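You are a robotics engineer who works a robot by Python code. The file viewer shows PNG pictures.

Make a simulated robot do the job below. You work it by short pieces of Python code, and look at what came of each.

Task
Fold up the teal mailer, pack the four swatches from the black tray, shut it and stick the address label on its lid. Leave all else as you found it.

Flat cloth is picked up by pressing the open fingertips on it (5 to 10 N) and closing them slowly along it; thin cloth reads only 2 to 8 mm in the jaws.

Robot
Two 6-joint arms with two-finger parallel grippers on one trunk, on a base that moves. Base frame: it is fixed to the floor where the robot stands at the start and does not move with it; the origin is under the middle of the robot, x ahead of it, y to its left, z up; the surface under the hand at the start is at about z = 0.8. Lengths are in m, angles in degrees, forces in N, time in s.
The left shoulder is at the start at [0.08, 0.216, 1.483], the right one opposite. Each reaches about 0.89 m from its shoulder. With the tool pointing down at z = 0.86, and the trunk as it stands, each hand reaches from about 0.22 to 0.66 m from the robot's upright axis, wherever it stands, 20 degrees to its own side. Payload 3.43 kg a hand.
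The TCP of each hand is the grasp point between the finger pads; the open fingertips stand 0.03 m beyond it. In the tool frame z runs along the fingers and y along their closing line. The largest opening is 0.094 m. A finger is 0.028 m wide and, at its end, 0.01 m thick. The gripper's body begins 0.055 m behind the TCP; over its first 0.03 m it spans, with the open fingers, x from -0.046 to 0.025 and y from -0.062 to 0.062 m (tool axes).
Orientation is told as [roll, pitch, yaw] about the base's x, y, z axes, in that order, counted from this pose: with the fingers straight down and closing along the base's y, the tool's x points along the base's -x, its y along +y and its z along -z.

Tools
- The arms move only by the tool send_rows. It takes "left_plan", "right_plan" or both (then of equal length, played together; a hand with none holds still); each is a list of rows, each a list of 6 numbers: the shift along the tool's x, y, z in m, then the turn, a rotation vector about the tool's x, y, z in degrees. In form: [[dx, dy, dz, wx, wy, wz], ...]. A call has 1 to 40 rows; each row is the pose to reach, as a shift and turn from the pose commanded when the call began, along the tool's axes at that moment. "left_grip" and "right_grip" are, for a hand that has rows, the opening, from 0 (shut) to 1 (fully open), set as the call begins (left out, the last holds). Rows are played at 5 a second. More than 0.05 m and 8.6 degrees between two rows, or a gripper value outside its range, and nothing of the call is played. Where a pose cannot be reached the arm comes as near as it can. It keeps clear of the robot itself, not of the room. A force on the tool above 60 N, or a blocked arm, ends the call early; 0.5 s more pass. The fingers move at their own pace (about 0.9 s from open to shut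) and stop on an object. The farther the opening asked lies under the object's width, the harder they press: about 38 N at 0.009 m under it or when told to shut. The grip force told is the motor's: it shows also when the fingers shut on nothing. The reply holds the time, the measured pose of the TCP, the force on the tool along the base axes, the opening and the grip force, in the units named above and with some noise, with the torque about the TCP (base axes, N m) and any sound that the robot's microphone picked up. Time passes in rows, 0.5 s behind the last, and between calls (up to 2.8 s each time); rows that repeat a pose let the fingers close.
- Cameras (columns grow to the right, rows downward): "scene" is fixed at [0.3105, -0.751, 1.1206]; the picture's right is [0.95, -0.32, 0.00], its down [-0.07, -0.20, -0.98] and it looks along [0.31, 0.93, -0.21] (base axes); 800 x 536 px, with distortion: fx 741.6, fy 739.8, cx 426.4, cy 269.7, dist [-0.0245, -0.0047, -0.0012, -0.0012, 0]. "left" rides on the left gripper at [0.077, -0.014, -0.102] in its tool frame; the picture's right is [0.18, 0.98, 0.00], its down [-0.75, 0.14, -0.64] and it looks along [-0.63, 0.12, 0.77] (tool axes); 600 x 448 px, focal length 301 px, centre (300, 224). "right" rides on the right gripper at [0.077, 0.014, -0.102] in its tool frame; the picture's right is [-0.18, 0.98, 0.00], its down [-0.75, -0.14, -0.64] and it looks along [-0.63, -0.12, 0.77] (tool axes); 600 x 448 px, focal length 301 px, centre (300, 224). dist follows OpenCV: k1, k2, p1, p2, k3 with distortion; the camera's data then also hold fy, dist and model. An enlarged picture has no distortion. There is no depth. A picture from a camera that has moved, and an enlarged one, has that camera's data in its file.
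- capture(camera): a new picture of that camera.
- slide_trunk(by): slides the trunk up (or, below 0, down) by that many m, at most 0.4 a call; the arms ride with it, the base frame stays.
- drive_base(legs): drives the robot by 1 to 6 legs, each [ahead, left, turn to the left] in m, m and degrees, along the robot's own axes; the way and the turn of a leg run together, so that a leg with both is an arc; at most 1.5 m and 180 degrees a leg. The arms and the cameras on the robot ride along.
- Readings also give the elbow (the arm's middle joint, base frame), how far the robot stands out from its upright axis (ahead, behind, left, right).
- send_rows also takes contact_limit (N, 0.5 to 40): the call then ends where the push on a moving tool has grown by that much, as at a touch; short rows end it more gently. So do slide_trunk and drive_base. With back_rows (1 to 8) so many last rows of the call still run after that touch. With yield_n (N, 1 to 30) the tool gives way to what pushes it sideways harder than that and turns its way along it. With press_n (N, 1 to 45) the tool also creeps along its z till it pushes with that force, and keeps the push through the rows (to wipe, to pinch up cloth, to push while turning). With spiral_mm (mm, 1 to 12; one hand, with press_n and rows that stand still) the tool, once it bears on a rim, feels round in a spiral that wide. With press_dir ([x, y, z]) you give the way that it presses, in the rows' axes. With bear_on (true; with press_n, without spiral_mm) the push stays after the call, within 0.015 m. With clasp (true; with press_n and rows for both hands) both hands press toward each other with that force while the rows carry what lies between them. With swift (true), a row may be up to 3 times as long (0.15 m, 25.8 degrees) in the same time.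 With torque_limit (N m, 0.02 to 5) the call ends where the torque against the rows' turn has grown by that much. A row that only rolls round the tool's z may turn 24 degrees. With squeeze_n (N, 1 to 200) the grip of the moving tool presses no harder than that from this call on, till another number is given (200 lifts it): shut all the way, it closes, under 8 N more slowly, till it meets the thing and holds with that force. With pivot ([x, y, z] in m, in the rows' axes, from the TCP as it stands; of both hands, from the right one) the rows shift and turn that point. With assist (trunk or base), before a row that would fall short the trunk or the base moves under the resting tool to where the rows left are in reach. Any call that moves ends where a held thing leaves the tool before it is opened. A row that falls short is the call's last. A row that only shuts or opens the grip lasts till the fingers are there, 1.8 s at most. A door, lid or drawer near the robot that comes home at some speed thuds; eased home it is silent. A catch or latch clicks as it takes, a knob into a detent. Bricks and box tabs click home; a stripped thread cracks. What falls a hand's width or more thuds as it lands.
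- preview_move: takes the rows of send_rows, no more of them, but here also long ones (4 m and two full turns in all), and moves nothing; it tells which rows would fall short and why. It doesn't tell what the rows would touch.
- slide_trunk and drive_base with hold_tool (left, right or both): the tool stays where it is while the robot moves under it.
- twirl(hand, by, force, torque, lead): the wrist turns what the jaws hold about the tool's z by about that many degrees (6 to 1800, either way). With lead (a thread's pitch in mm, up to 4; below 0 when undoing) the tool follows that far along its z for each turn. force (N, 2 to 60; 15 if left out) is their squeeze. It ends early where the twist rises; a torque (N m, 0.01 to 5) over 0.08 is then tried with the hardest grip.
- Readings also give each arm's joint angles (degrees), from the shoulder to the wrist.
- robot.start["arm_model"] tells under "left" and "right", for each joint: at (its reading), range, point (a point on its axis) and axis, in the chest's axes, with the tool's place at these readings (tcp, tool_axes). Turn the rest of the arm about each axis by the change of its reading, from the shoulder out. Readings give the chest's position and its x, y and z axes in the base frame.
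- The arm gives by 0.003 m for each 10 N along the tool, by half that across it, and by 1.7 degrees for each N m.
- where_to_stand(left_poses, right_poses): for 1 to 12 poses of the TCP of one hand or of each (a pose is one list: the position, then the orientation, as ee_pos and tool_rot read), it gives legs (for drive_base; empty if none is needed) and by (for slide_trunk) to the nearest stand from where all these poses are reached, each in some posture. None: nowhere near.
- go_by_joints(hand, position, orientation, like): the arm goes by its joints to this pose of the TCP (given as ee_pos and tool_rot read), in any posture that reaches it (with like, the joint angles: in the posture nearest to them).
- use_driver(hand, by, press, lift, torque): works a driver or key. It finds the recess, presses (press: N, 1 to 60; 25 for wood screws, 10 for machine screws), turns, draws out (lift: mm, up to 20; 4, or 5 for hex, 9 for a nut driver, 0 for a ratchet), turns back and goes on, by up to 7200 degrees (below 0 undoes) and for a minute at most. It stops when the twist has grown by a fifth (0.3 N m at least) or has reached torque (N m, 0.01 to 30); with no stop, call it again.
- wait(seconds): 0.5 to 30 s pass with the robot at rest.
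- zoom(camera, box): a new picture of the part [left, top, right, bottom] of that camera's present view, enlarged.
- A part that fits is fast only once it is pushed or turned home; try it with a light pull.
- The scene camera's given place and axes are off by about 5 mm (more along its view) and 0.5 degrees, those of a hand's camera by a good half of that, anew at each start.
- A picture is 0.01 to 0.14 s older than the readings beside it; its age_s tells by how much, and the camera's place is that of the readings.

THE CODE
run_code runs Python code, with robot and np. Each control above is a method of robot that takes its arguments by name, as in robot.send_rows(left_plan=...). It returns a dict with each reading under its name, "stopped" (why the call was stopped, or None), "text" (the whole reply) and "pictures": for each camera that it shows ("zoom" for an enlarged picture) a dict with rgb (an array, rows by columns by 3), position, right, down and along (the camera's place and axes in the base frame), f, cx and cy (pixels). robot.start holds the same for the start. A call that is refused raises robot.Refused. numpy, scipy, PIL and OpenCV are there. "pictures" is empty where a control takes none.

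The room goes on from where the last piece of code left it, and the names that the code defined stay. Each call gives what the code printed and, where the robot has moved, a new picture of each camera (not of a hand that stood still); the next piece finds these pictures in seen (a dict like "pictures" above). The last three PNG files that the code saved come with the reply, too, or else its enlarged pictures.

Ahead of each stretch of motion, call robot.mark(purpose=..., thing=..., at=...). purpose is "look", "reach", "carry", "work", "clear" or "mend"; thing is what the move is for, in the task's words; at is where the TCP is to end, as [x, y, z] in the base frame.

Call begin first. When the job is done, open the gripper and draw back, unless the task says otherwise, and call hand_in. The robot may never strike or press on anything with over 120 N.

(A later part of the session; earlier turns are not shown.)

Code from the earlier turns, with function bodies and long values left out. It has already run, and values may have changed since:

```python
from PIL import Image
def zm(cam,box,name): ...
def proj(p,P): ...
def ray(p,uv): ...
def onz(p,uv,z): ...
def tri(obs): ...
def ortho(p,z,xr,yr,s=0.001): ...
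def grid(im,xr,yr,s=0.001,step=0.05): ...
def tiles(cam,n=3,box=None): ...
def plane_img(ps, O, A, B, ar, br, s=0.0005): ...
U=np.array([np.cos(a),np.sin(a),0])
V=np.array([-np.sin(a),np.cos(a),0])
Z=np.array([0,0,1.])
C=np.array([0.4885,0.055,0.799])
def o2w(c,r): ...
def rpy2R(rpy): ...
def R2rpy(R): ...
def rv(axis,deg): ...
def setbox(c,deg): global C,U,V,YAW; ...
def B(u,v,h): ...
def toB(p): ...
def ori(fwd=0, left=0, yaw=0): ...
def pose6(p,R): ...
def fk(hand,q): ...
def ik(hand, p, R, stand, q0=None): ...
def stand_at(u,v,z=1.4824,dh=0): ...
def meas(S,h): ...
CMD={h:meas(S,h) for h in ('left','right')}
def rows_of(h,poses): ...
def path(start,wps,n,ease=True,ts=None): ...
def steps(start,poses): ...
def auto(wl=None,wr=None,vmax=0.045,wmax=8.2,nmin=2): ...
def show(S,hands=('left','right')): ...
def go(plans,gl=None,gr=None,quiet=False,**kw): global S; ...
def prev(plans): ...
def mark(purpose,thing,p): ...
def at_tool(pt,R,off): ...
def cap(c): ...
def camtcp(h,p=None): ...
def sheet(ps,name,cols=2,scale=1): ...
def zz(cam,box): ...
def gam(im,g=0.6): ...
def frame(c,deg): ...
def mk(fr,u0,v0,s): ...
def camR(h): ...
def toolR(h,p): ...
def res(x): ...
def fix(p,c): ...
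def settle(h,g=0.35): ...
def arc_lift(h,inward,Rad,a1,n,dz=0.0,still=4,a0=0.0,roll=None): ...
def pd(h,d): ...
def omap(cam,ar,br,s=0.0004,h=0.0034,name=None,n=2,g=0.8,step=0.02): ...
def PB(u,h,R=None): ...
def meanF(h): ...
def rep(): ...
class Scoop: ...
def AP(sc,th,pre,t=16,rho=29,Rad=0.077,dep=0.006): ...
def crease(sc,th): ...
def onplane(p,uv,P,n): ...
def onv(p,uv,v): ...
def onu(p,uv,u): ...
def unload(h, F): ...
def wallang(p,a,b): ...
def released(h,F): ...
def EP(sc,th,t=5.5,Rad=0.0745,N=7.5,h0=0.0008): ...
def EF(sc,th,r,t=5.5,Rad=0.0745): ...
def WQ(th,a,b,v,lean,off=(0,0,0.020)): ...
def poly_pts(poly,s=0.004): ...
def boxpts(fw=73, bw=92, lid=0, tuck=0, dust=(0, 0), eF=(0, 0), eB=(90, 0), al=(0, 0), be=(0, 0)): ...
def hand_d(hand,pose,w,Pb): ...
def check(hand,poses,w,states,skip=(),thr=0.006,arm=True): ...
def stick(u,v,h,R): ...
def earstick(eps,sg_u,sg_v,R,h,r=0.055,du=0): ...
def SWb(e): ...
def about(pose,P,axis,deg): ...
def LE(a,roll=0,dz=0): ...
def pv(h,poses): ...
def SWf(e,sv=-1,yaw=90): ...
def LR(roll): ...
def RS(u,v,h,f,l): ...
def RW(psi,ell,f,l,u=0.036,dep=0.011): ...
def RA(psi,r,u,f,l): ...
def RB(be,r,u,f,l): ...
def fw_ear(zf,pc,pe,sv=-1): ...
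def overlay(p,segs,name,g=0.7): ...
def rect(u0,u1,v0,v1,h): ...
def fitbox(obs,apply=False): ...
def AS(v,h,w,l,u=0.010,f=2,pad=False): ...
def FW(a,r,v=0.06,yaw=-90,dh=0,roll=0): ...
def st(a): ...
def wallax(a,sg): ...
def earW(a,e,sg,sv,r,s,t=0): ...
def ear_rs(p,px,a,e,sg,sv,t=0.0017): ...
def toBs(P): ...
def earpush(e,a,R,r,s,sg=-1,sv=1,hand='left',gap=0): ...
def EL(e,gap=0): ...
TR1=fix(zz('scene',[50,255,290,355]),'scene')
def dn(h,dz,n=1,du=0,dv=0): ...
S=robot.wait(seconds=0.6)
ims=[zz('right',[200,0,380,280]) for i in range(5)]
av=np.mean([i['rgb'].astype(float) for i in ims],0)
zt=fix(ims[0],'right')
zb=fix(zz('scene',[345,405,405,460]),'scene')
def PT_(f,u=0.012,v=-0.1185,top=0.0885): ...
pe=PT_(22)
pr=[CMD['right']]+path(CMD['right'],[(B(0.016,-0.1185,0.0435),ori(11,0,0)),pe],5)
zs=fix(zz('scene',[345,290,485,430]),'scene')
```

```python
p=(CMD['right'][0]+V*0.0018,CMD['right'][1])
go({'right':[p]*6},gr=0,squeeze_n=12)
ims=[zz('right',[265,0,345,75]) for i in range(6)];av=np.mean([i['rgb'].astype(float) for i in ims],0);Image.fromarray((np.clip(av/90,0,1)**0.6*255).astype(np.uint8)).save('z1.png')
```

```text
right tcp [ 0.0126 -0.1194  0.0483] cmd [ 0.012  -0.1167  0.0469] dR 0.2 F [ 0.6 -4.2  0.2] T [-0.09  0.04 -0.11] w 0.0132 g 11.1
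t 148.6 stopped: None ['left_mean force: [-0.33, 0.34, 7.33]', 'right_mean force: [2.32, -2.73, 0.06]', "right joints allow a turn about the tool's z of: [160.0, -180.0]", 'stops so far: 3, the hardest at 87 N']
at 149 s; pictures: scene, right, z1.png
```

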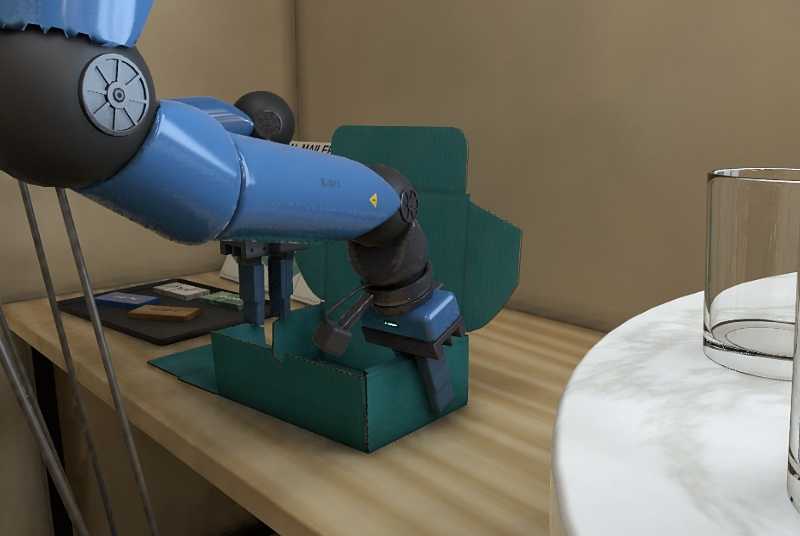

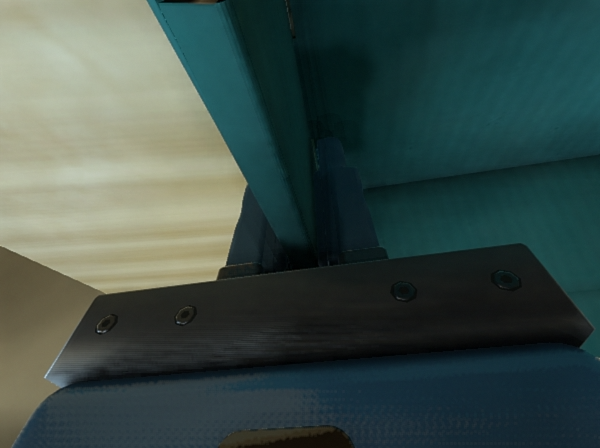

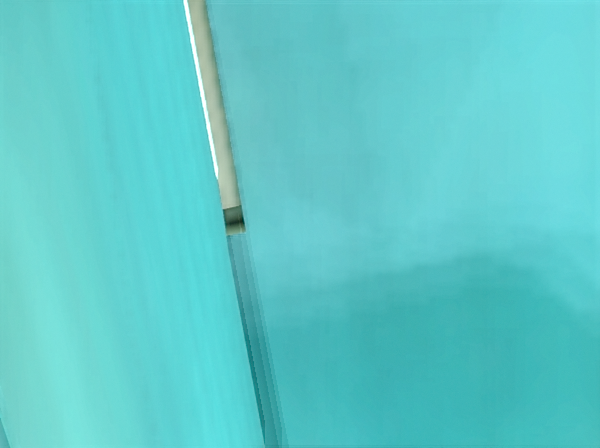

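```python
pr=dn('right',0.018,9)
go({'right':pr},squeeze_n=7,contact_limit=32);show(S,['left'])
ims=[zz('right',[265,0,345,75]) for i in range(6)];av=np.mean([i['rgb'].astype(float) for i in ims],0);Image.fromarray((np.clip(av/90,0,1)**0.6*255).astype(np.uint8)).save('z1.png')
zs=fix(zz('scene',[345,290,485,430]),'scene');Image.fromarray(gam(zs['rgb'],0.6)).save('z3.png')
```

```text
right tcp [ 0.0131 -0.1188  0.038 ] cmd [ 0.012  -0.1167  0.0289] dR 0.6 F [-1.8 -3.9 20.1] T [-0.03  0.36 -0.22] w 0.014 g 7.8
t 150.8 stopped: None ["right joints allow a turn about the tool's z of: [160.0, -180.0]", 'heard: click, click', 'stops so far: 3, the hardest at 87 N']
left tcp [-0.0005  0.1206  0.1038] cmd [-0.      0.1204  0.0995] dR 0.7 F [1.9 0.1 6.9] T [-0.03 -0.08  0.  ] w 0.0298 g 0.0
t 150.8 stopped: None ["right joints allow a turn about the tool's z of: [160.0, -180.0]", 'heard: click, click', 'stops so far: 3, the hardest at 87 N']
at 151 s; pictures: scene, right, z1.png, z3.png
```

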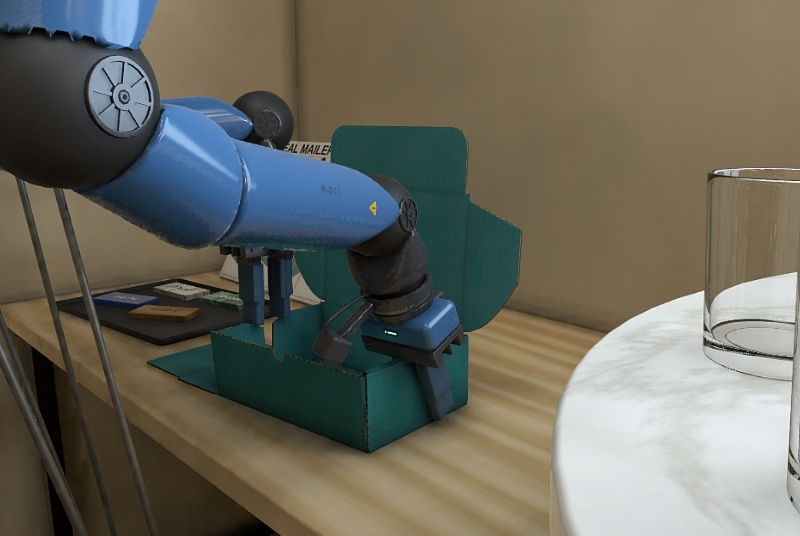

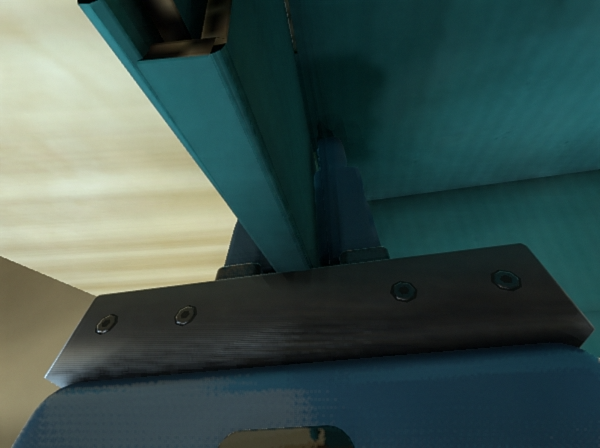

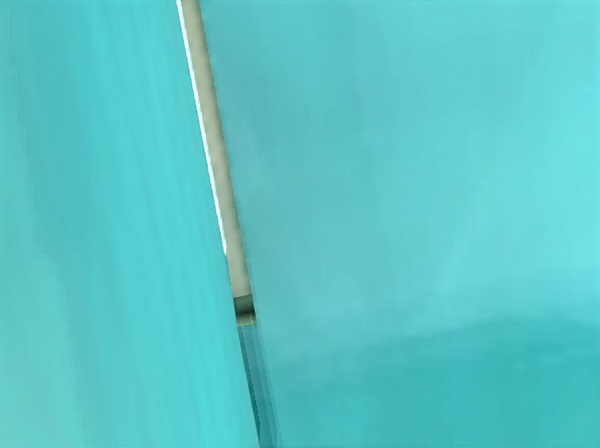

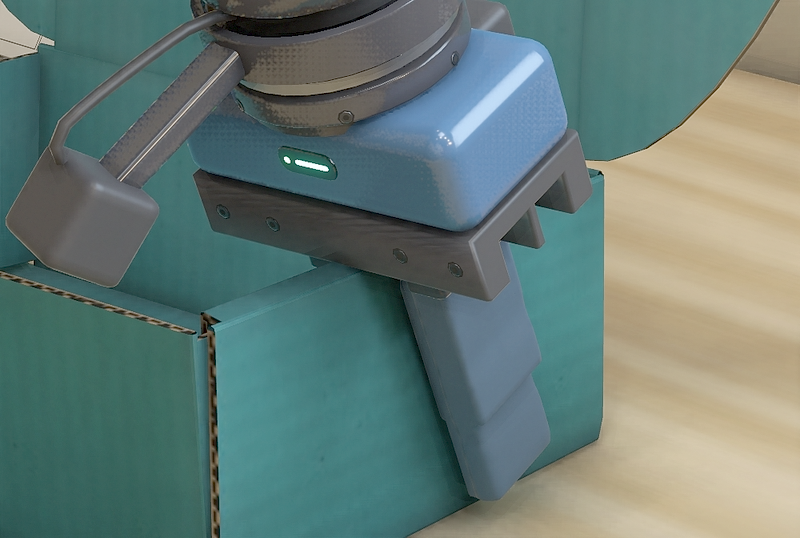

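```python
for nm,px,h in (('near corner',(372,403),0.8),('right corner',(797,272),0.813),('near rim',(372,381),0.813),('far',(425,180),0.813),('left',(25,257),0.813)):
    P=onz(TR1,px,h);print(nm,P.round(3),toB(P))
IEL=[0,-0.01,0.03]
def LS(u,v,h,f,l): return at_tool(B(u,v,h),ori(f,-l,0),IEL)
def LA(psi,r,u,f,l):
    a=np.radians(psi);return LS(u,0.1202+r*np.cos(a),0.002+r*np.sin(a),f,l)
def LB(be,r,u,f,l):
    a=np.radians(be);return LS(u,0.1185-r*np.sin(a),0.081+r*np.cos(a),f,l)
def AL(v,h,w,l,u=0.010,f=2,pad=False):
    return at_tool(B(u,v,h),ori(f,-l,0),[0,-(w/2+(0 if pad else 0.01)),0.03])
p0,R0l=CMD['left']
uL=0.012
tgt=LS(uL,0.272,0.027,2,33);ax=tgt[1][:,2]
wl=[(p0+Z*0.03,R0l),(B(-0.008,0.17,0.15),ori(0,-6,-65)),(B(-0.005,0.27,0.145),ori(1,-20,-20)),(tgt[0]-ax*0.045+V*0.003,tgt[1]),tgt]
pl=auto(wl=wl)['left'];n=len(pl);print(n)
r0=(CMD['right'][0]+Z*0.007,CMD['right'][1]);r1=about(r0,B(0,-0.122,0),U,6.5)
pr=path(CMD['right'],[r0],2)+[r0]*3+path(r0,[r1],5);pr+=[r1]*(n-len(pr))
prev({'left':pl,'right':pr})
check('left',pl,0.03,dict(fw=87,bw=87,eF=(88,90),eB=(88,90),al=(0,90),be=(0,179)),thr=0.012)
print([toB(p[0]).round(3) for p in pl])
```

```text
near corner [0.275 0.303 0.8  ] [-0.0129  0.3377  0.    ]
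right corner [0.47  0.413 0.813] [0.2112 0.324  0.013 ]
near rim [0.276 0.292 0.813] [-0.0181  0.3275  0.013 ]
far [0.3   0.687 0.813] [0.216 0.647 0.013]
left [0.108 0.568 0.813] [-0.0097  0.6498  0.013 ]
18
every row is in reach
[array([-0.   ,  0.12 ,  0.123]), array([-0.   ,  0.121,  0.134]), array([-0.002,  0.128,  0.14 ]), array([-0.004,  0.141,  0.146]), array([-0.007,  0.157,  0.149]), array([-0.008,  0.173,  0.15 ]), array([-0.009,  0.188,  0.15 ]), array([-0.01 ,  0.204,  0.149]), array([-0.01 ,  0.221,  0.149]), array([-0.009,  0.238,  0.148]), array([-0.007,  0.254,  0.147]), array([-0.005,  0.27 ,  0.145]), array([-0.001,  0.289,  0.137]), array([0.004, 0.308, 0.12 ]), array([0.008, 0.32 , 0.101]), array([0.009, 0.324, 0.083]), array([0.01 , 0.313, 0.065]), array([0.011, 0.297, 0.047])]
at 151 s; pictures: scene
```

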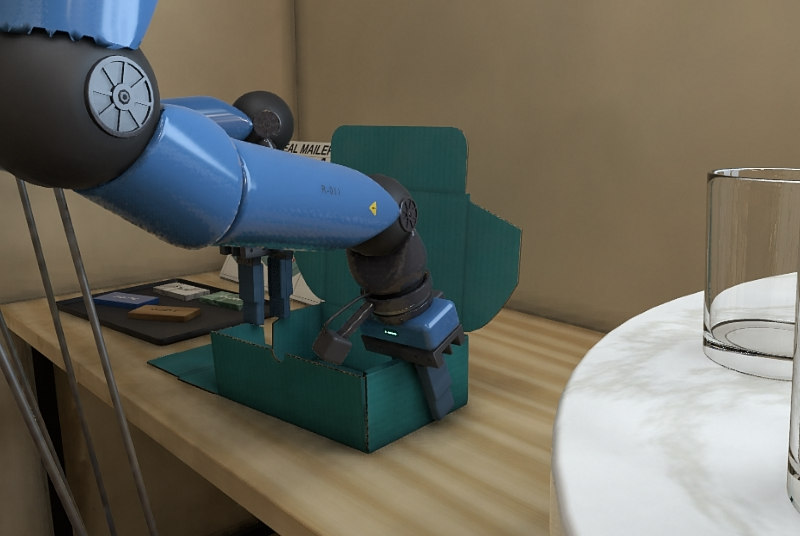

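```python
r1=about(r0,B(0,-0.134,0),U,6.5)
pr=path(CMD['right'],[r0],2)+[r0]*3+path(r0,[r1],5);pr+=[r1]*(n-len(pr))
mark('reach','left side wall of the mailer',pl[-1][0])
go({'left':pl,'right':pr},gl=0,gr=0,squeeze_n=200)
z=zz('scene',[100,230,530,470]);Image.fromarray(gam(z['rgb'],0.7)).save('z1.png')
```

```text
left tcp [0.013  0.2964 0.0455] cmd [0.011  0.2967 0.0467] dR 0.2 F [-0.3  0.5  0.3] T [ 0.03 -0.02  0.  ] w 0.0 g 29.4
right tcp [ 0.0135 -0.1223  0.0376] cmd [ 0.012  -0.1209  0.0376] dR 0.5 F [-0.6  0.4  0. ] T [-0.11 -0.02 -0.01] w 0.0131 g 38.0
t 154.8 stopped: None ["left joints allow a turn about the tool's z of: [140.0, -190.0]", "right joints allow a turn about the tool's z of: [170.0, -170.0]", 'stops so far: 3, the hardest at 87 N']
at 155 s; pictures: scene, right, left, z1.png
```

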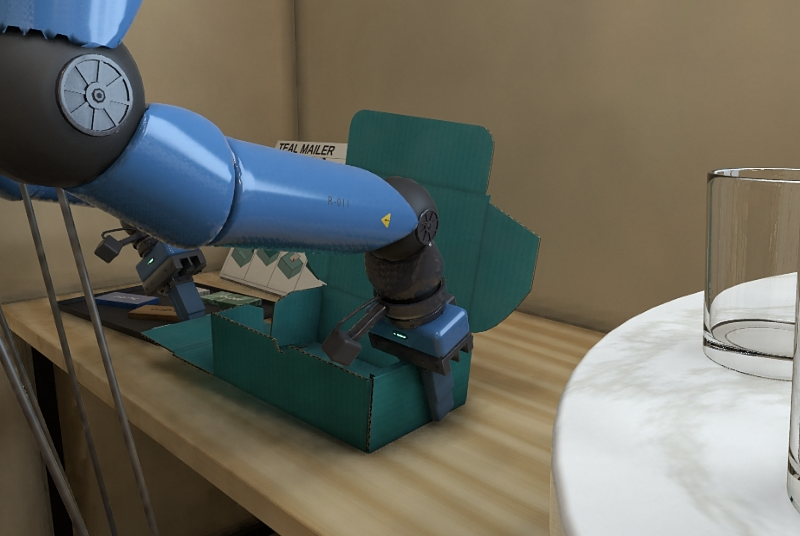

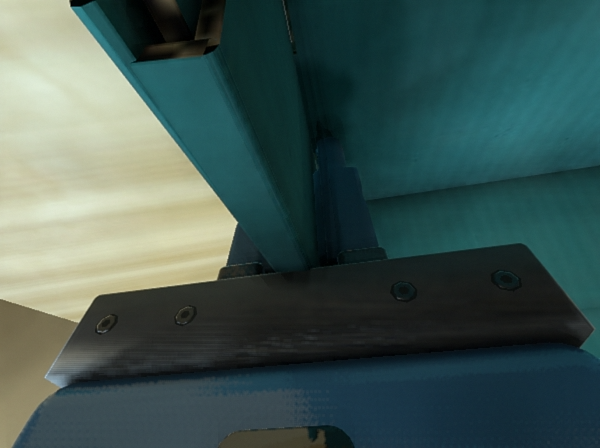

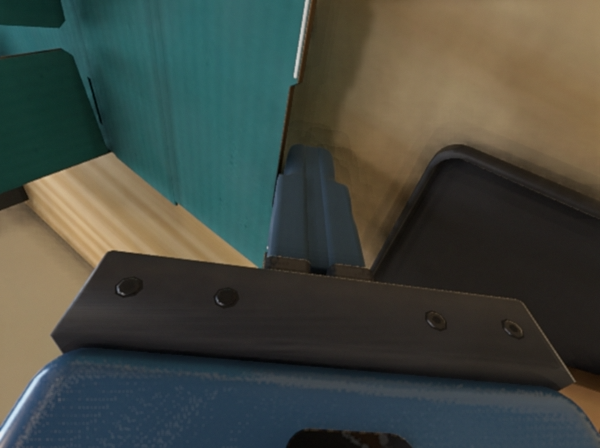

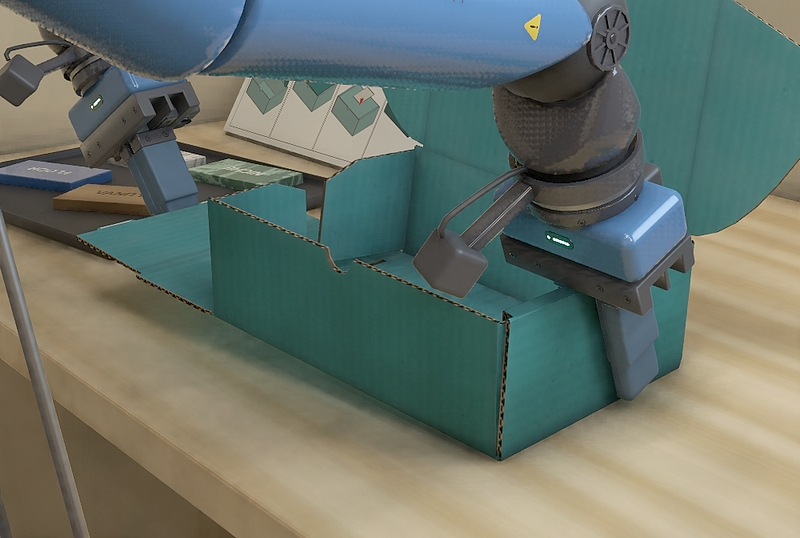

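```python
zf=fix(z,'scene')
print('flap corner',onu(zf,(79,236),-0.075))
Q=rv(U,-6.5);O=B(0,-0.134,0)
def untip(p):
    q=dict(p);q['position']=O+Q@(p['position']-O)
    for k in ('right','down','along'): q[k]=Q@np.array(p[k])
    return q
zu=untip(zf)
c=onv(zu,(210,200),0.117);print('front L',c,np.degrees(np.arctan2(c[2]-0.0025,-0.079-c[0])),onv(zu,(213,312),0.118))
c=onv(zu,(418,148),0.1168);print('back',c,np.degrees(np.arctan2(c[2]-0.0025,c[0]-0.079)),onv(zu,(404,251),0.115))
wl=[LA(11,0.143,uL,2,33),LA(20,0.143,uL,2,32),LA(32,0.143,uL,2,29),LA(45,0.143,uL,2,25),LA(60,0.143,uL,3,21),LA(75,0.143,uL,4,17),LA(88,0.143,uL,5,15),LA(96,0.143,uL,6,14)]
pl=path(CMD['left'],wl,18)
r2=(r0[0]-Z*0.001,r0[1])
pr=[r1]*2+path(r1,[r2],6);pr+=[r2]*(len(pl)-len(pr))
print(steps(CMD['left'],pl));prev({'left':pl,'right':pr})
check('left',pl,0.0,dict(fw=86,bw=86,eF=(88,90),eB=(88,90),al=(90,90),be=(15,179)),skip=('innerL','outerL'),thr=0.012)
print([toB(p[0]+p[1]@np.array(IEL)).round(3) for p in pl[:8]])
```

```text
flap corner [-0.075   0.2772  0.045 ]
front L [-0.086   0.117   0.0743] 84.39848612120127 [-0.0825  0.118  -0.    ]
back [0.0843 0.1168 0.0748] 85.83718804208229 [0.0741 0.115  0.0013]
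(np.float64(0.016782119802749126), np.float64(1.887387403785798))
every row is in reach
[array([0.012, 0.264, 0.028]), array([0.012, 0.259, 0.032]), array([0.012, 0.256, 0.043]), array([0.012, 0.253, 0.055]), array([0.012, 0.247, 0.067]), array([0.012, 0.24 , 0.079]), array([0.012, 0.232, 0.091]), array([0.012, 0.222, 0.103])]
at 155 s; pictures: scene
```

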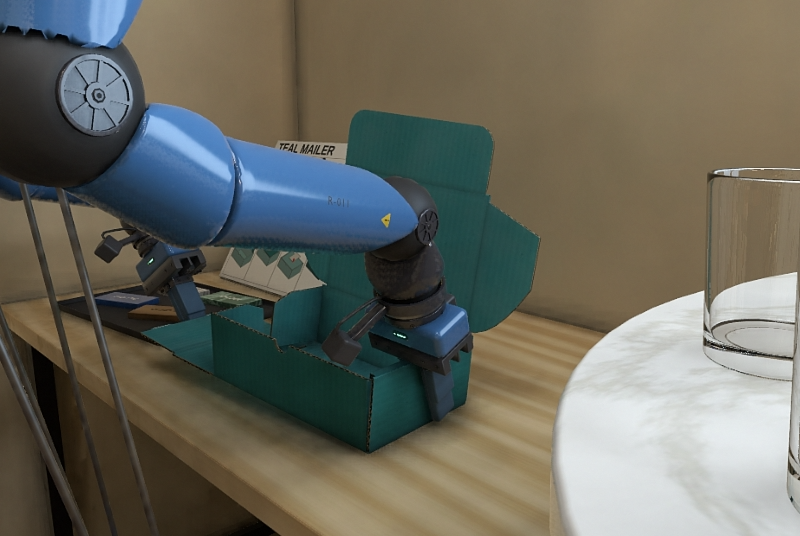

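```python
wl2=wl+[LB(27,0.063,uL,7,13),LB(44,0.062,uL,8,12),LB(60,0.061,uL,9,11),LB(74,0.060,uL,10,10)]
pl=path(CMD['left'],wl2,24)
pr=[r1]*2+path(r1,[r2],6);pr+=[r2]*(len(pl)-len(pr))
r=robot.preview_move(left_plan=rows_of('left',pl),right_plan=rows_of('right',pr))['text'];print(r,steps(CMD['left'],pl))
if r.startswith('every'):
    mark('work','left side wall of the mailer',pl[-1][0])
    go({'left':pl,'right':pr})
    z=zz('scene',[150,230,530,470]);Image.fromarray(gam(z['rgb'],0.7)).save('z1.png')
```

```text
every row is in reach (np.float64(0.01634398663627628), np.float64(1.7162782511065904))
left tcp [0.006  0.0758 0.126 ] cmd [0.0068 0.0758 0.1249] dR 0.3 F [1.2 0.3 1.7] T [-0.01 -0.03  0.04] w 0.0 g 29.7
right tcp [ 0.0135 -0.1182  0.0386] cmd [ 0.012  -0.1167  0.0349] dR 0.4 F [-1.6 -1.2  7. ] T [0.06 0.21 0.1 ] w 0.0131 g 37.4
t 160.1 stopped: None ["left joints allow a turn about the tool's z of: [200.0, -130.0]", "right joints allow a turn about the tool's z of: [160.0, -180.0]", 'stops so far: 3, the hardest at 87 N']
at 160 s; pictures: scene, right, left, z1.png
```

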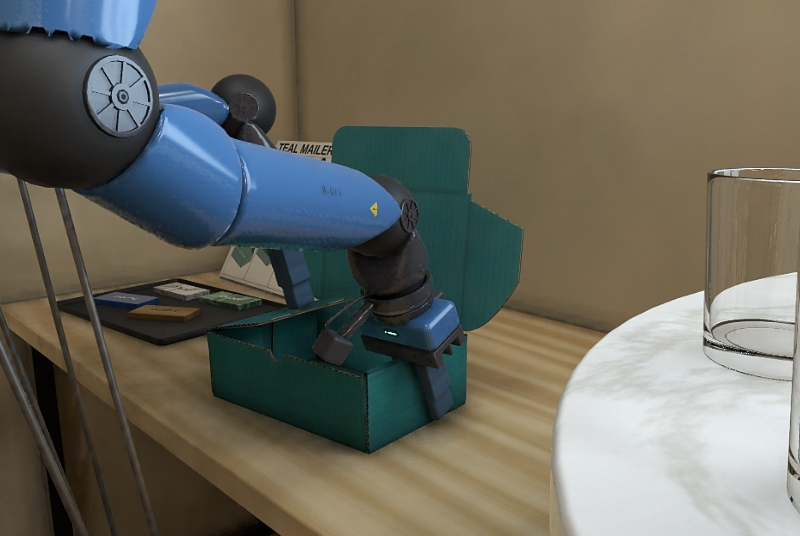

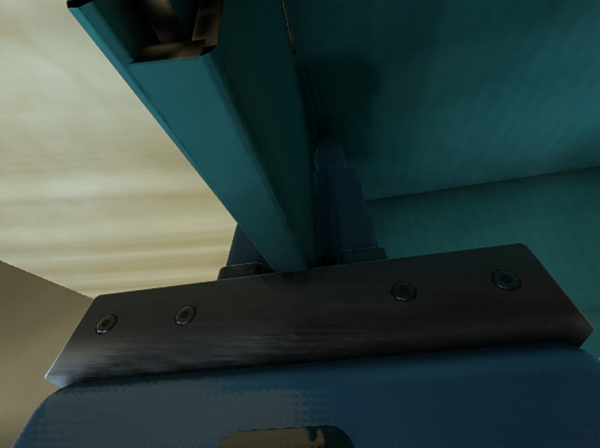

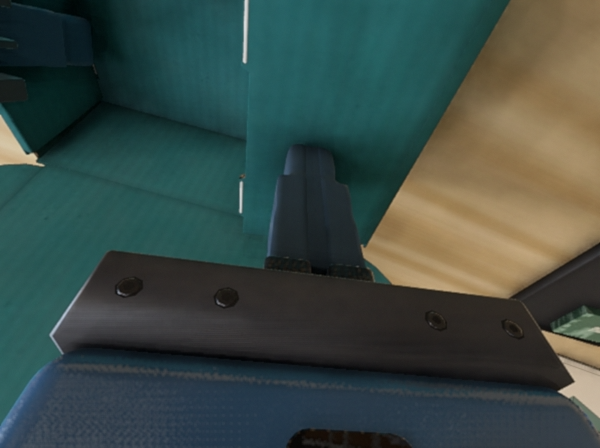

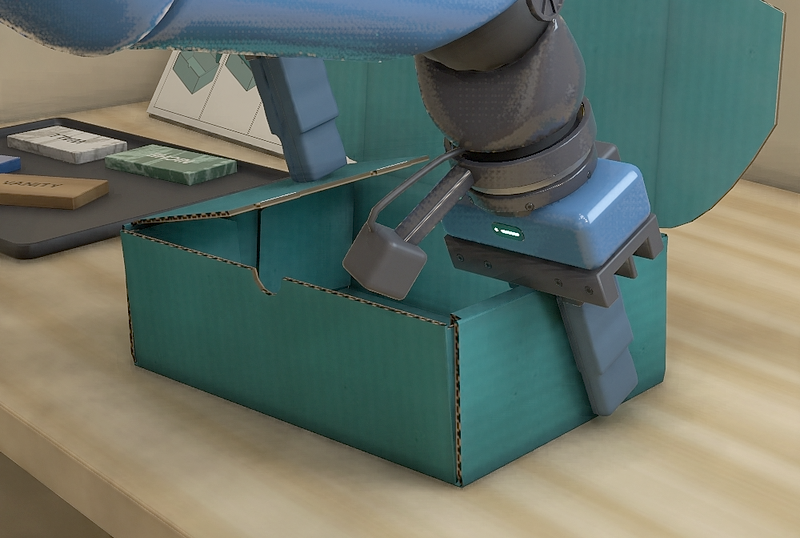

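```python
zf=fix(z,'scene');pl_=fix(cap('left'),'left')
zl=fix(zz('left',[320,0,560,280]),'left');Image.fromarray(gam(zl['rgb'],0.7)).save('z2.png')
obs=[(zf,(461,486),(-0.08,-0.1210,0.0005)),(zf,(664,382),(0.08,-0.1219,0.002)),(zf,(136,365),(-0.08,0.120,0.0005)),(zf,(349,286),(0.0773,0.115,0.0034)),(pl_,(101,100),(0.0773,-0.112,0.0034))]
fitbox(obs)
print('top crease outer',toB(onz(pl_,(509,0),0.8815)),toB(onz(pl_,(420,153),0.8815)),toB(onz(pl_,(366,245),0.8815)))
print('outer top',onu(zf,(123,232),-0.08))
```

```text
du,dv,dyaw [-0.0037 -0.0027  0.2072] res mm [2.6 1.2 1.3 3.1 4.1]
top crease outer [-0.0664  0.1182  0.0815] [-0.0046  0.1188  0.0815] [0.0727 0.1192 0.0815]
outer top [-0.08    0.1259  0.0748]
at 160 s; pictures: z2.png
```

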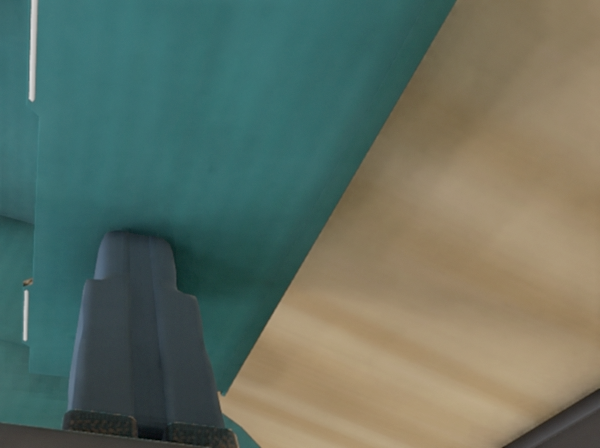

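```python
setbox(C-0.0037*U-0.0025*V,YAW+0.2)
t0=toB(CMD['left'][0]+CMD['left'][1]@np.array(IEL));print(t0)
u0=t0[0]
pa=[AL(t0[1],t0[2],0.02,8,u0,11),AL(t0[1],t0[2]-0.0005,0.04,6,u0+0.001,12),AL(t0[1],t0[2]-0.0015,0.06,4,u0+0.002,13),AL(t0[1],t0[2]-0.003,0.06,3,u0+0.003,14)]
pa+=path(pa[-1],[AL(0.071,0.083,0.06,2,u0+0.006,16,True),AL(0.071,0.066,0.06,0,u0+0.010,18,True),AL(0.074,0.049,0.06,0,u0+0.013,20,True)],6,ease=False)
peL=PT_(22,u=0.021,v=0.1165,top=0.0895)
pb=path(pa[-1],[((pa[-1][0]+peL[0])/2+V*0.004+Z*0.002,ori(21,0,0)),peL],5)
print([toB(p[0]).round(3) for p in pa+pb])
print(pv('left',pa+pb+[(peL[0]-Z*0.018,peL[1])]))
check('left',pa,[0.02,0.04]+[0.06]*8,dict(fw=86,bw=86,eF=(90,90),eB=(90,90),al=(90,90),be=(74,179)),skip=('innerL',),thr=0.006)
```

```text
[0.0159 0.0633 0.0975]
[array([0.01 , 0.087, 0.124]), array([0.011, 0.096, 0.123]), array([0.011, 0.105, 0.122]), array([0.012, 0.105, 0.122]), array([0.013, 0.103, 0.115]), array([0.014, 0.102, 0.108]), array([0.016, 0.101, 0.1  ]), array([0.017, 0.101, 0.093]), array([0.018, 0.102, 0.085]), array([0.019, 0.104, 0.077]), array([0.019, 0.108, 0.074]), array([0.019, 0.113, 0.068]), array([0.02 , 0.115, 0.06 ]), array([0.021, 0.116, 0.053]), array([0.021, 0.117, 0.048])]
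ok
at 160 s; pictures: scene
```

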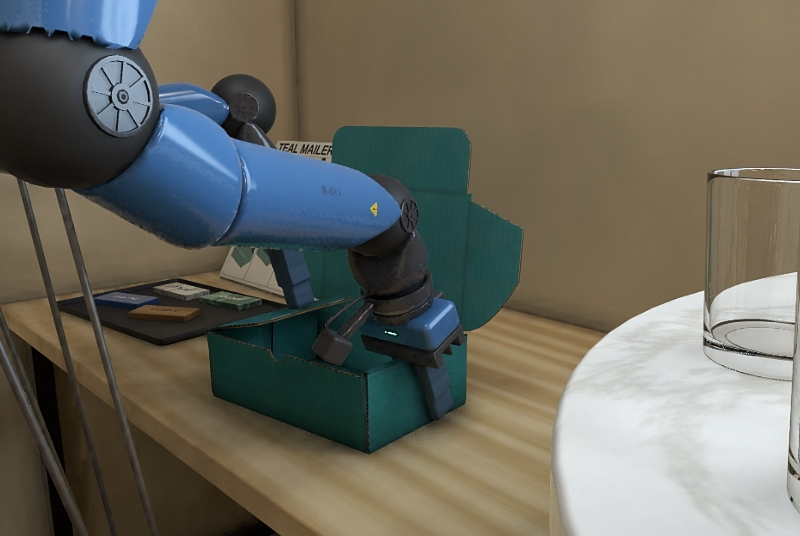

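```python
mark('work','left side wall of the mailer',peL[0])
go({'left':pa},gl=0.06,contact_limit=14)
if not S['stopped'] and abs(S['left_force'][2])<6:
    go({'left':pb},gl=0.025,contact_limit=14)
z=zz('scene',[150,230,530,470]);Image.fromarray(gam(z['rgb'],0.7)).save('z1.png')
```

```text
left tcp [0.014  0.1006 0.1143] cmd [0.014  0.1006 0.1143] dR 0.0 F [1.1 0.  2.3] T [-0.01 -0.02 -0.03] w 0.0598 g 0.0
t 162.7 stopped: stopped in row 7 (left hand): the force on the tool changed by as much as was asked; the commanded pose now lies on the row's line, as far along as the tool got ["left joints allow a turn about the tool's z of: [210.0, -130.0]", 'stops so far: 3, the hardest at 87 N', "stopped in row 7 (left hand): the force on the tool changed by as much as was asked; the commanded pose now lies on the row's line, as far along as the tool got"]
at 163 s; pictures: scene, left, z1.png
```

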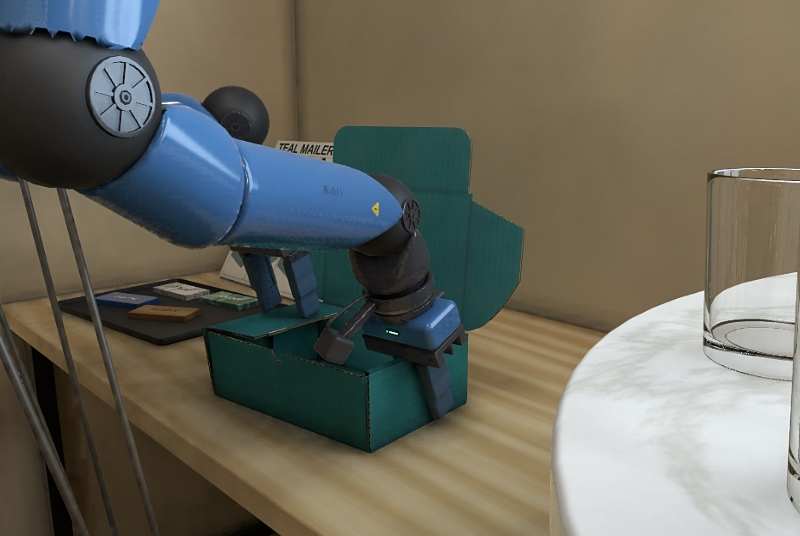

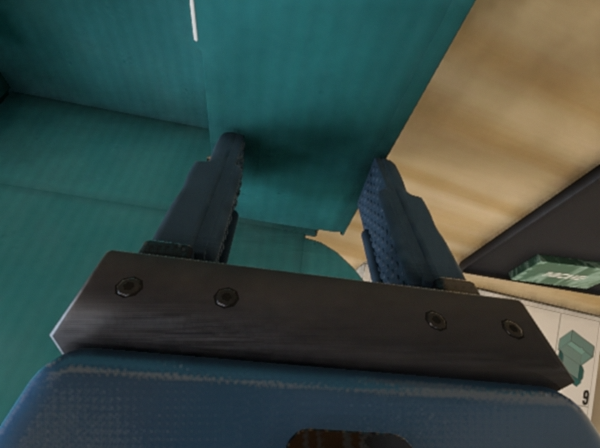

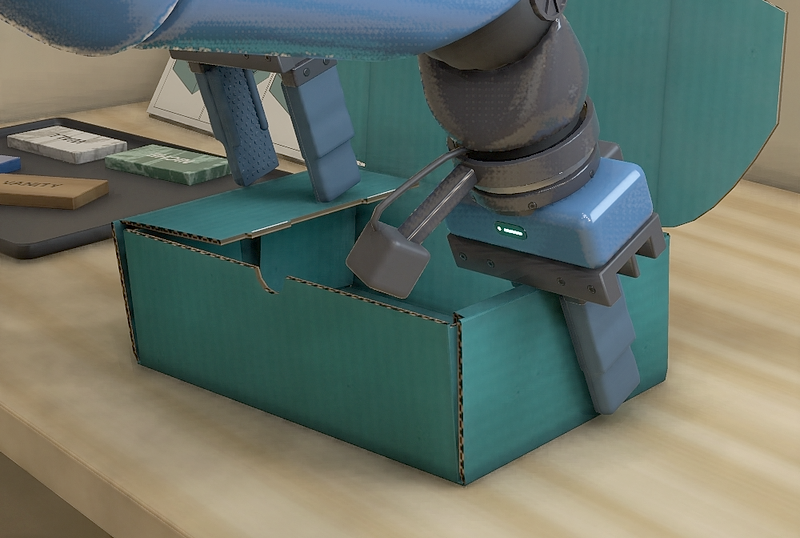

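```python
pl_=fix(cap('left'),'left');zf=fix(z,'scene')
print('top crease outer',toB(onz(pl_,(474,0),0.881)),toB(onz(pl_,(400,135),0.881)),toB(onz(pl_,(343,234),0.881)))
print('free edge',toB(onz(pl_,(199,50),0.883)),toB(onz(pl_,(210,150),0.883)),onu(zf,(220,243),-0.075),'outer top',onu(zf,(113,222),-0.08),'bottom',onu(zf,(139,364),-0.08))
R=CMD['left'][1];print('axis',R[:,2]@U,R[:,2]@V,[toB(CMD['left'][0]+R@np.array([0.014,y,0.03])) for y in (-0.03,0.03)])
```

```text
top crease outer [-0.0558  0.1335  0.081 ] [-0.0051  0.1343  0.081 ] [0.0784 0.134  0.081 ]
free edge [-0.0241  0.0505  0.083 ] [0.023  0.0511 0.083 ] [-0.075   0.0473  0.0841] outer top [-0.08    0.1312  0.0809] bottom [-0.08    0.1158  0.0033]
axis 0.2723348369270366 -0.029728093679845104 [array([0.0086, 0.0696, 0.0825]), array([0.0088, 0.1296, 0.0807])]
at 163 s; pictures: none, as the robot has not moved
```

```python
def LT(v,hc,f,l,u): # hc: height of the inner finger's low corner
    R=ori(f,-l,0);p=B(u,v,0);c=R@np.array([0.014,-0.038,0.03]);return (p+Z*(hc-c[2]),R)
a0=LT(0.102,0.0825,16,-0.7,0.014)
pa=[a0,a0,a0]+path(a0,[LT(0.1025,0.070,17,-0.3,0.015),LT(0.110,0.050,20,0,0.018)],5,ease=False)
print([toB(p[0]).round(3) for p in pa])
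mark('work','left side wall of the mailer',peL[0])
go({'left':pa},gl=0.076,contact_limit=14)
if not S['stopped'] and abs(S['left_force'][2])<7:
    pb=path(CMD['left'],[(B(0.019,0.1160,0.077),ori(21,0,0)),peL],5,ease=False)
    go({'left':pb},gl=0.025,contact_limit=14)
z=zz('scene',[150,230,530,470]);Image.fromarray(gam(z['rgb'],0.7)).save('z1.png')
```

```text
[array([0.014, 0.102, 0.116]), array([0.014, 0.102, 0.116]), array([0.014, 0.102, 0.116]), array([0.015, 0.102, 0.109]), array([0.015, 0.103, 0.102]), array([0.016, 0.104, 0.096]), array([0.017, 0.107, 0.089]), array([0.018, 0.11 , 0.083])]
left tcp [0.0166 0.1125 0.0809] cmd [0.018 0.11  0.083] dR 0.5 F [-0.3 -2.1  1.6] T [-0.1   0.07 -0.05] w 0.0761 g 0.1
t 165.3 stopped: None ["left joints allow a turn about the tool's z of: [210.0, -130.0]", 'stops so far: 3, the hardest at 87 N']
left tcp [0.0197 0.118  0.0618] cmd [0.0197 0.118  0.0618] dR 0.0 F [ 0.  -4.9 -1. ] T [-0.1   0.04  0.  ] w 0.0252 g 2.3
t 167.2 stopped: stopped in row 5 (left hand): the force on the tool changed by as much as was asked; the commanded pose now lies on the row's line, as far along as the tool got ["left joints allow a turn about the tool's z of: [210.0, -130.0]", 'stops so far: 3, the hardest at 87 N', "stopped in row 5 (left hand): the force on the tool changed by as much as was asked; the commanded pose now lies on the row's line, as far along as the tool got"]
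at 167 s; pictures: scene, left, z1.png
```

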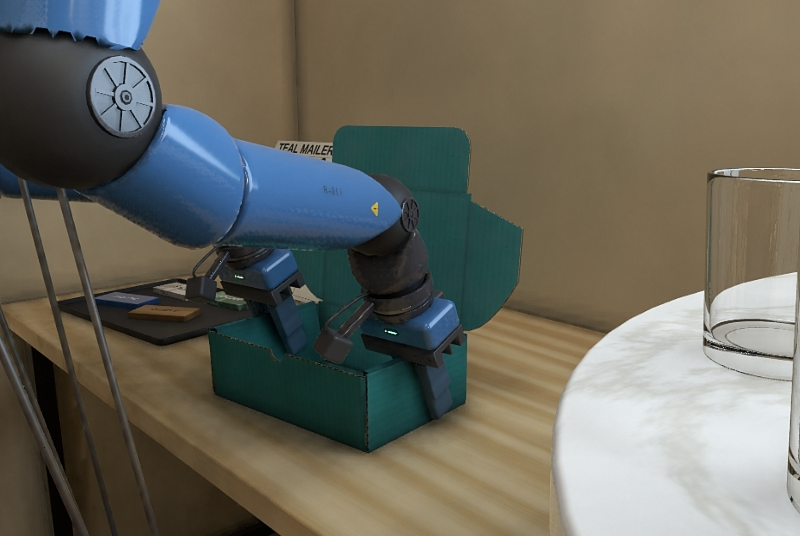

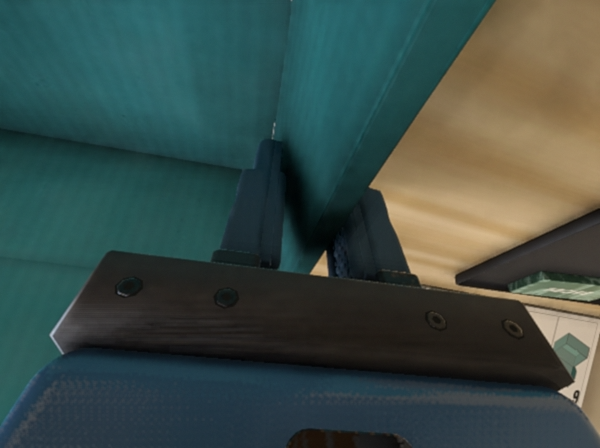

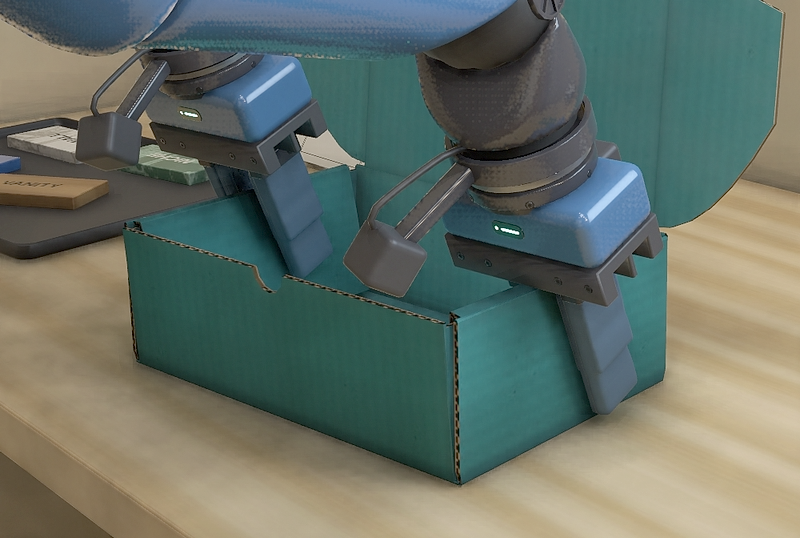

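```python
pl_=fix(cap('left'),'left')
print('tab',toB(onz(pl_,(274,128),0.805)),toB(onz(pl_,(290,3),0.805)),'top outer',toB(onz(pl_,(495,0),0.8815)),toB(onz(pl_,(370,180),0.8815)),toB(camtcp('left')))
p1=(CMD['left'][0]-V*0.0065+Z*0.001,CMD['left'][1])
pe2=PT_(22,u=0.021,v=0.1115,top=0.090)
pa=[p1,p1]+path(p1,[pe2],3,ease=False)
mark('work','left side wall of the mailer',peL[0])
go({'left':pa},gl=0.034,contact_limit=12)
if not S['stopped']:
    pe3=PT_(22,u=0.021,v=0.1160,top=0.090)
    go({'left':path(pe2,[pe3],2)+[pe3]*7},gl=0,squeeze_n=14)
ims=[zz('left',[255,0,355,150]) for i in range(5)];av=np.mean([i['rgb'].astype(float) for i in ims],0);Image.fromarray((np.clip(av/110,0,1)**0.6*255).astype(np.uint8)).save('z2.png')
z=zz('scene',[190,240,350,400]);Image.fromarray(gam(z['rgb'],0.7)).save('z1.png')
```

```text
tab [0.0351 0.0972 0.005 ] [-0.0266  0.097   0.005 ] top outer [-0.0706  0.1233  0.0815] [-0.0318  0.1225  0.0815] [0.0201 0.1159 0.061 ]
left tcp [0.0204 0.1107 0.0495] cmd [0.021  0.1115 0.0484] dR 0.4 F [-0.  -1.2  0.8] T [-0.07 -0.    0.03] w 0.0345 g 0.7
t 168.7 stopped: None ["left joints allow a turn about the tool's z of: [210.0, -130.0]", 'stops so far: 3, the hardest at 87 N']
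left tcp [0.0211 0.1167 0.0499] cmd [0.021  0.116  0.0484] dR 0.4 F [-0.5 -1.6  0.9] T [-0.39 -0.06 -0.04] w 0.0199 g 9.7
t 171.0 stopped: None ['left_mean force: [1.24, -2.4, 0.69]', 'right_mean force: [-1.21, 2.55, 0.42]', "left joints allow a turn about the tool's z of: [210.0, -130.0]", 'stops so far: 3, the hardest at 87 N']
at 171 s; pictures: scene, left, z2.png, z1.png
```

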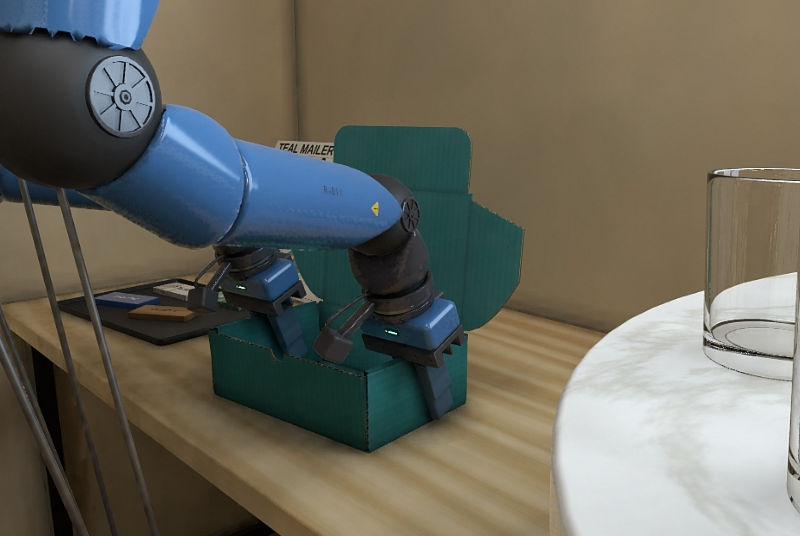

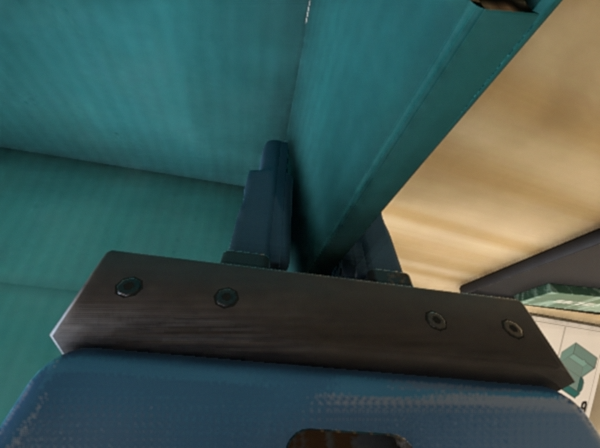

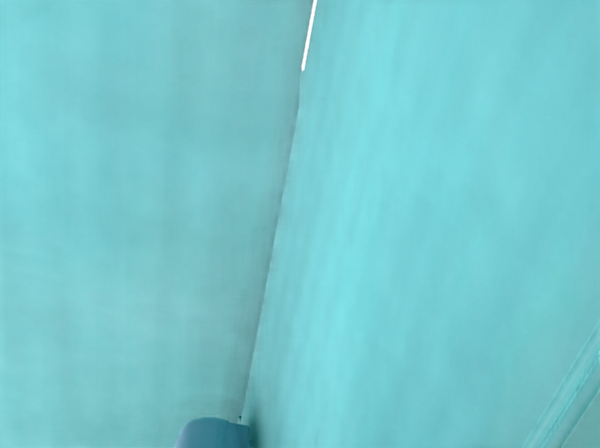

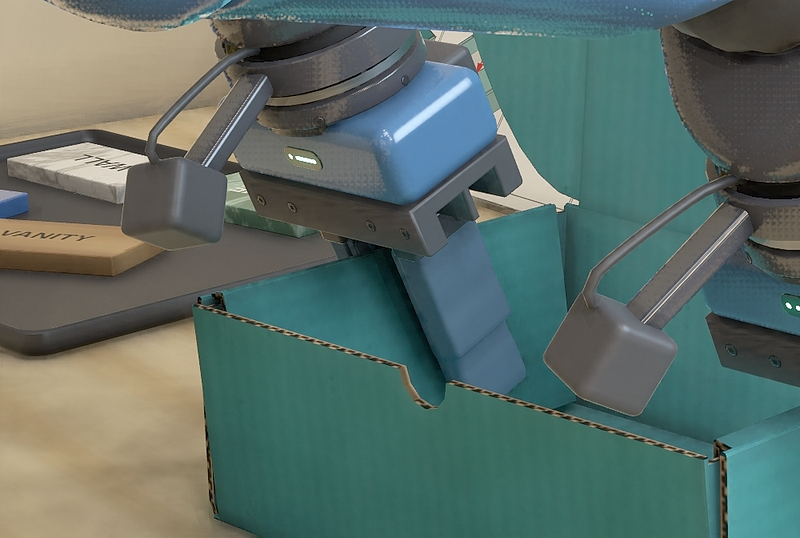

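```python
go({'left':[CMD['left']]*5},gl=0,squeeze_n=200);show(S,['right'])
ims=[zz('left',[265,0,365,100]) for i in range(5)];av=np.mean([i['rgb'].astype(float) for i in ims],0);Image.fromarray((np.clip(av/110,0,1)**0.6*255).astype(np.uint8)).save('z2.png')
```

```text
left tcp [0.0203 0.1184 0.0485] cmd [0.021  0.116  0.0484] dR 0.4 F [0.3 5.4 1.2] T [-0.17 -0.23  0.  ] w 0.0129 g 35.5
t 172.1 stopped: None ['left_mean force: [-2.81, 3.57, 1.45]', 'right_mean force: [1.96, -3.26, 1.12]', "left joints allow a turn about the tool's z of: [210.0, -130.0]", 'stops so far: 3, the hardest at 87 N']
right tcp [ 0.017  -0.1164  0.038 ] cmd [ 0.0153 -0.1143  0.0349] dR 0.4 F [ 0.8 -5.   0.9] T [-0.03  0.04  0.  ] w 0.0131 g 37.6
t 172.1 stopped: None ['left_mean force: [-2.81, 3.57, 1.45]', 'right_mean force: [1.96, -3.26, 1.12]', "left joints allow a turn about the tool's z of: [210.0, -130.0]", 'stops so far: 3, the hardest at 87 N']
at 172 s; pictures: scene, left, z2.png
```

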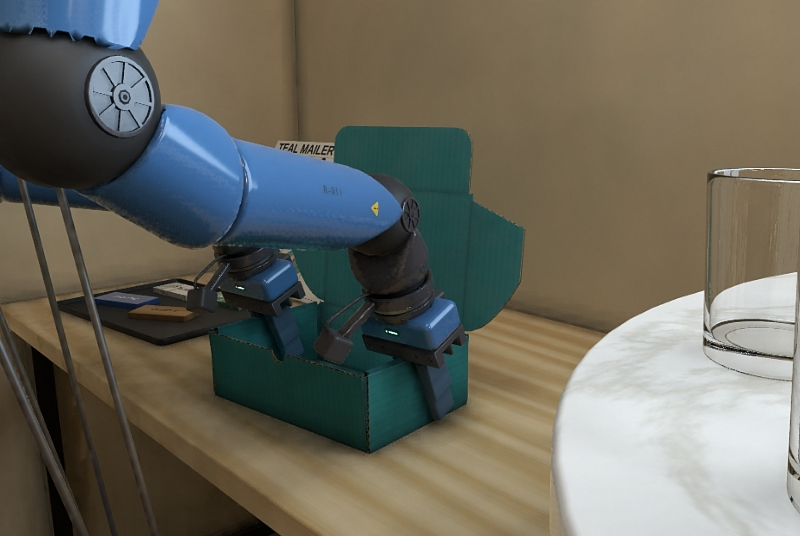

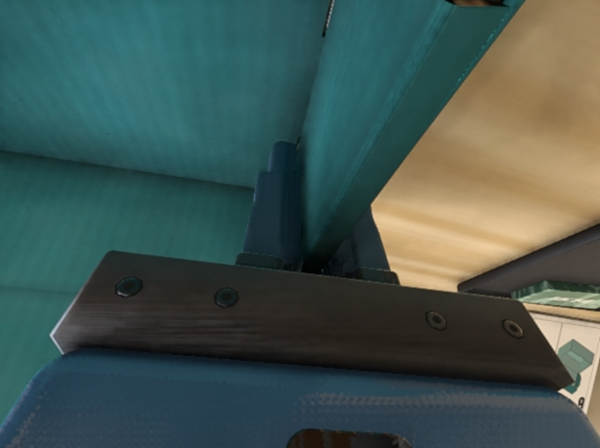

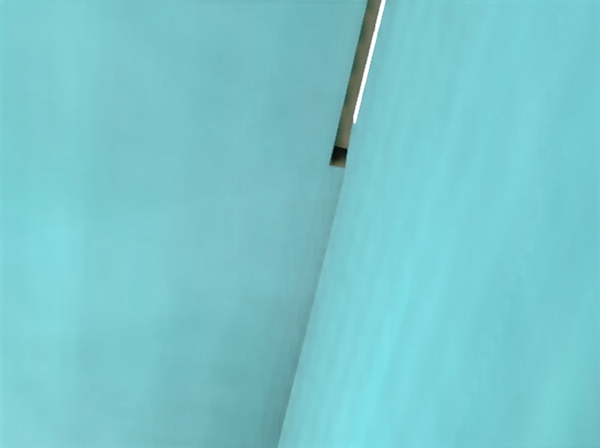

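```python
p=(CMD['left'][0]+V*0.001,CMD['left'][1])
pa=[p,p]+path(p,[(p[0]-Z*0.019,p[1])],9,ease=False)
go({'left':pa},squeeze_n=7,contact_limit=32);show(S,['right'])
ims=[zz('left',[265,0,365,100]) for i in range(5)];av=np.mean([i['rgb'].astype(float) for i in ims],0);Image.fromarray((np.clip(av/110,0,1)**0.6*255).astype(np.uint8)).save('z2.png')
z=zz('scene',[190,240,350,400]);Image.fromarray(gam(z['rgb'],0.7)).save('z1.png')
```

```text
left tcp [0.0194 0.1181 0.0381] cmd [0.021  0.117  0.0294] dR 0.3 F [-3.6  5.9 19.8] T [-0.06  0.37 -0.17] w 0.0142 g 7.2
t 174.6 stopped: None ["left joints allow a turn about the tool's z of: [210.0, -130.0]", 'heard: click, click', 'stops so far: 3, the hardest at 87 N']
right tcp [ 0.0169 -0.1162  0.038 ] cmd [ 0.0153 -0.1143  0.0349] dR 0.4 F [ 2.3 -4.2 -0.1] T [-0.03  0.16 -0.03] w 0.0131 g 37.6
t 174.6 stopped: None ["left joints allow a turn about the tool's z of: [210.0, -130.0]", 'heard: click, click', 'stops so far: 3, the hardest at 87 N']
at 175 s; pictures: scene, left, z2.png, z1.png
```

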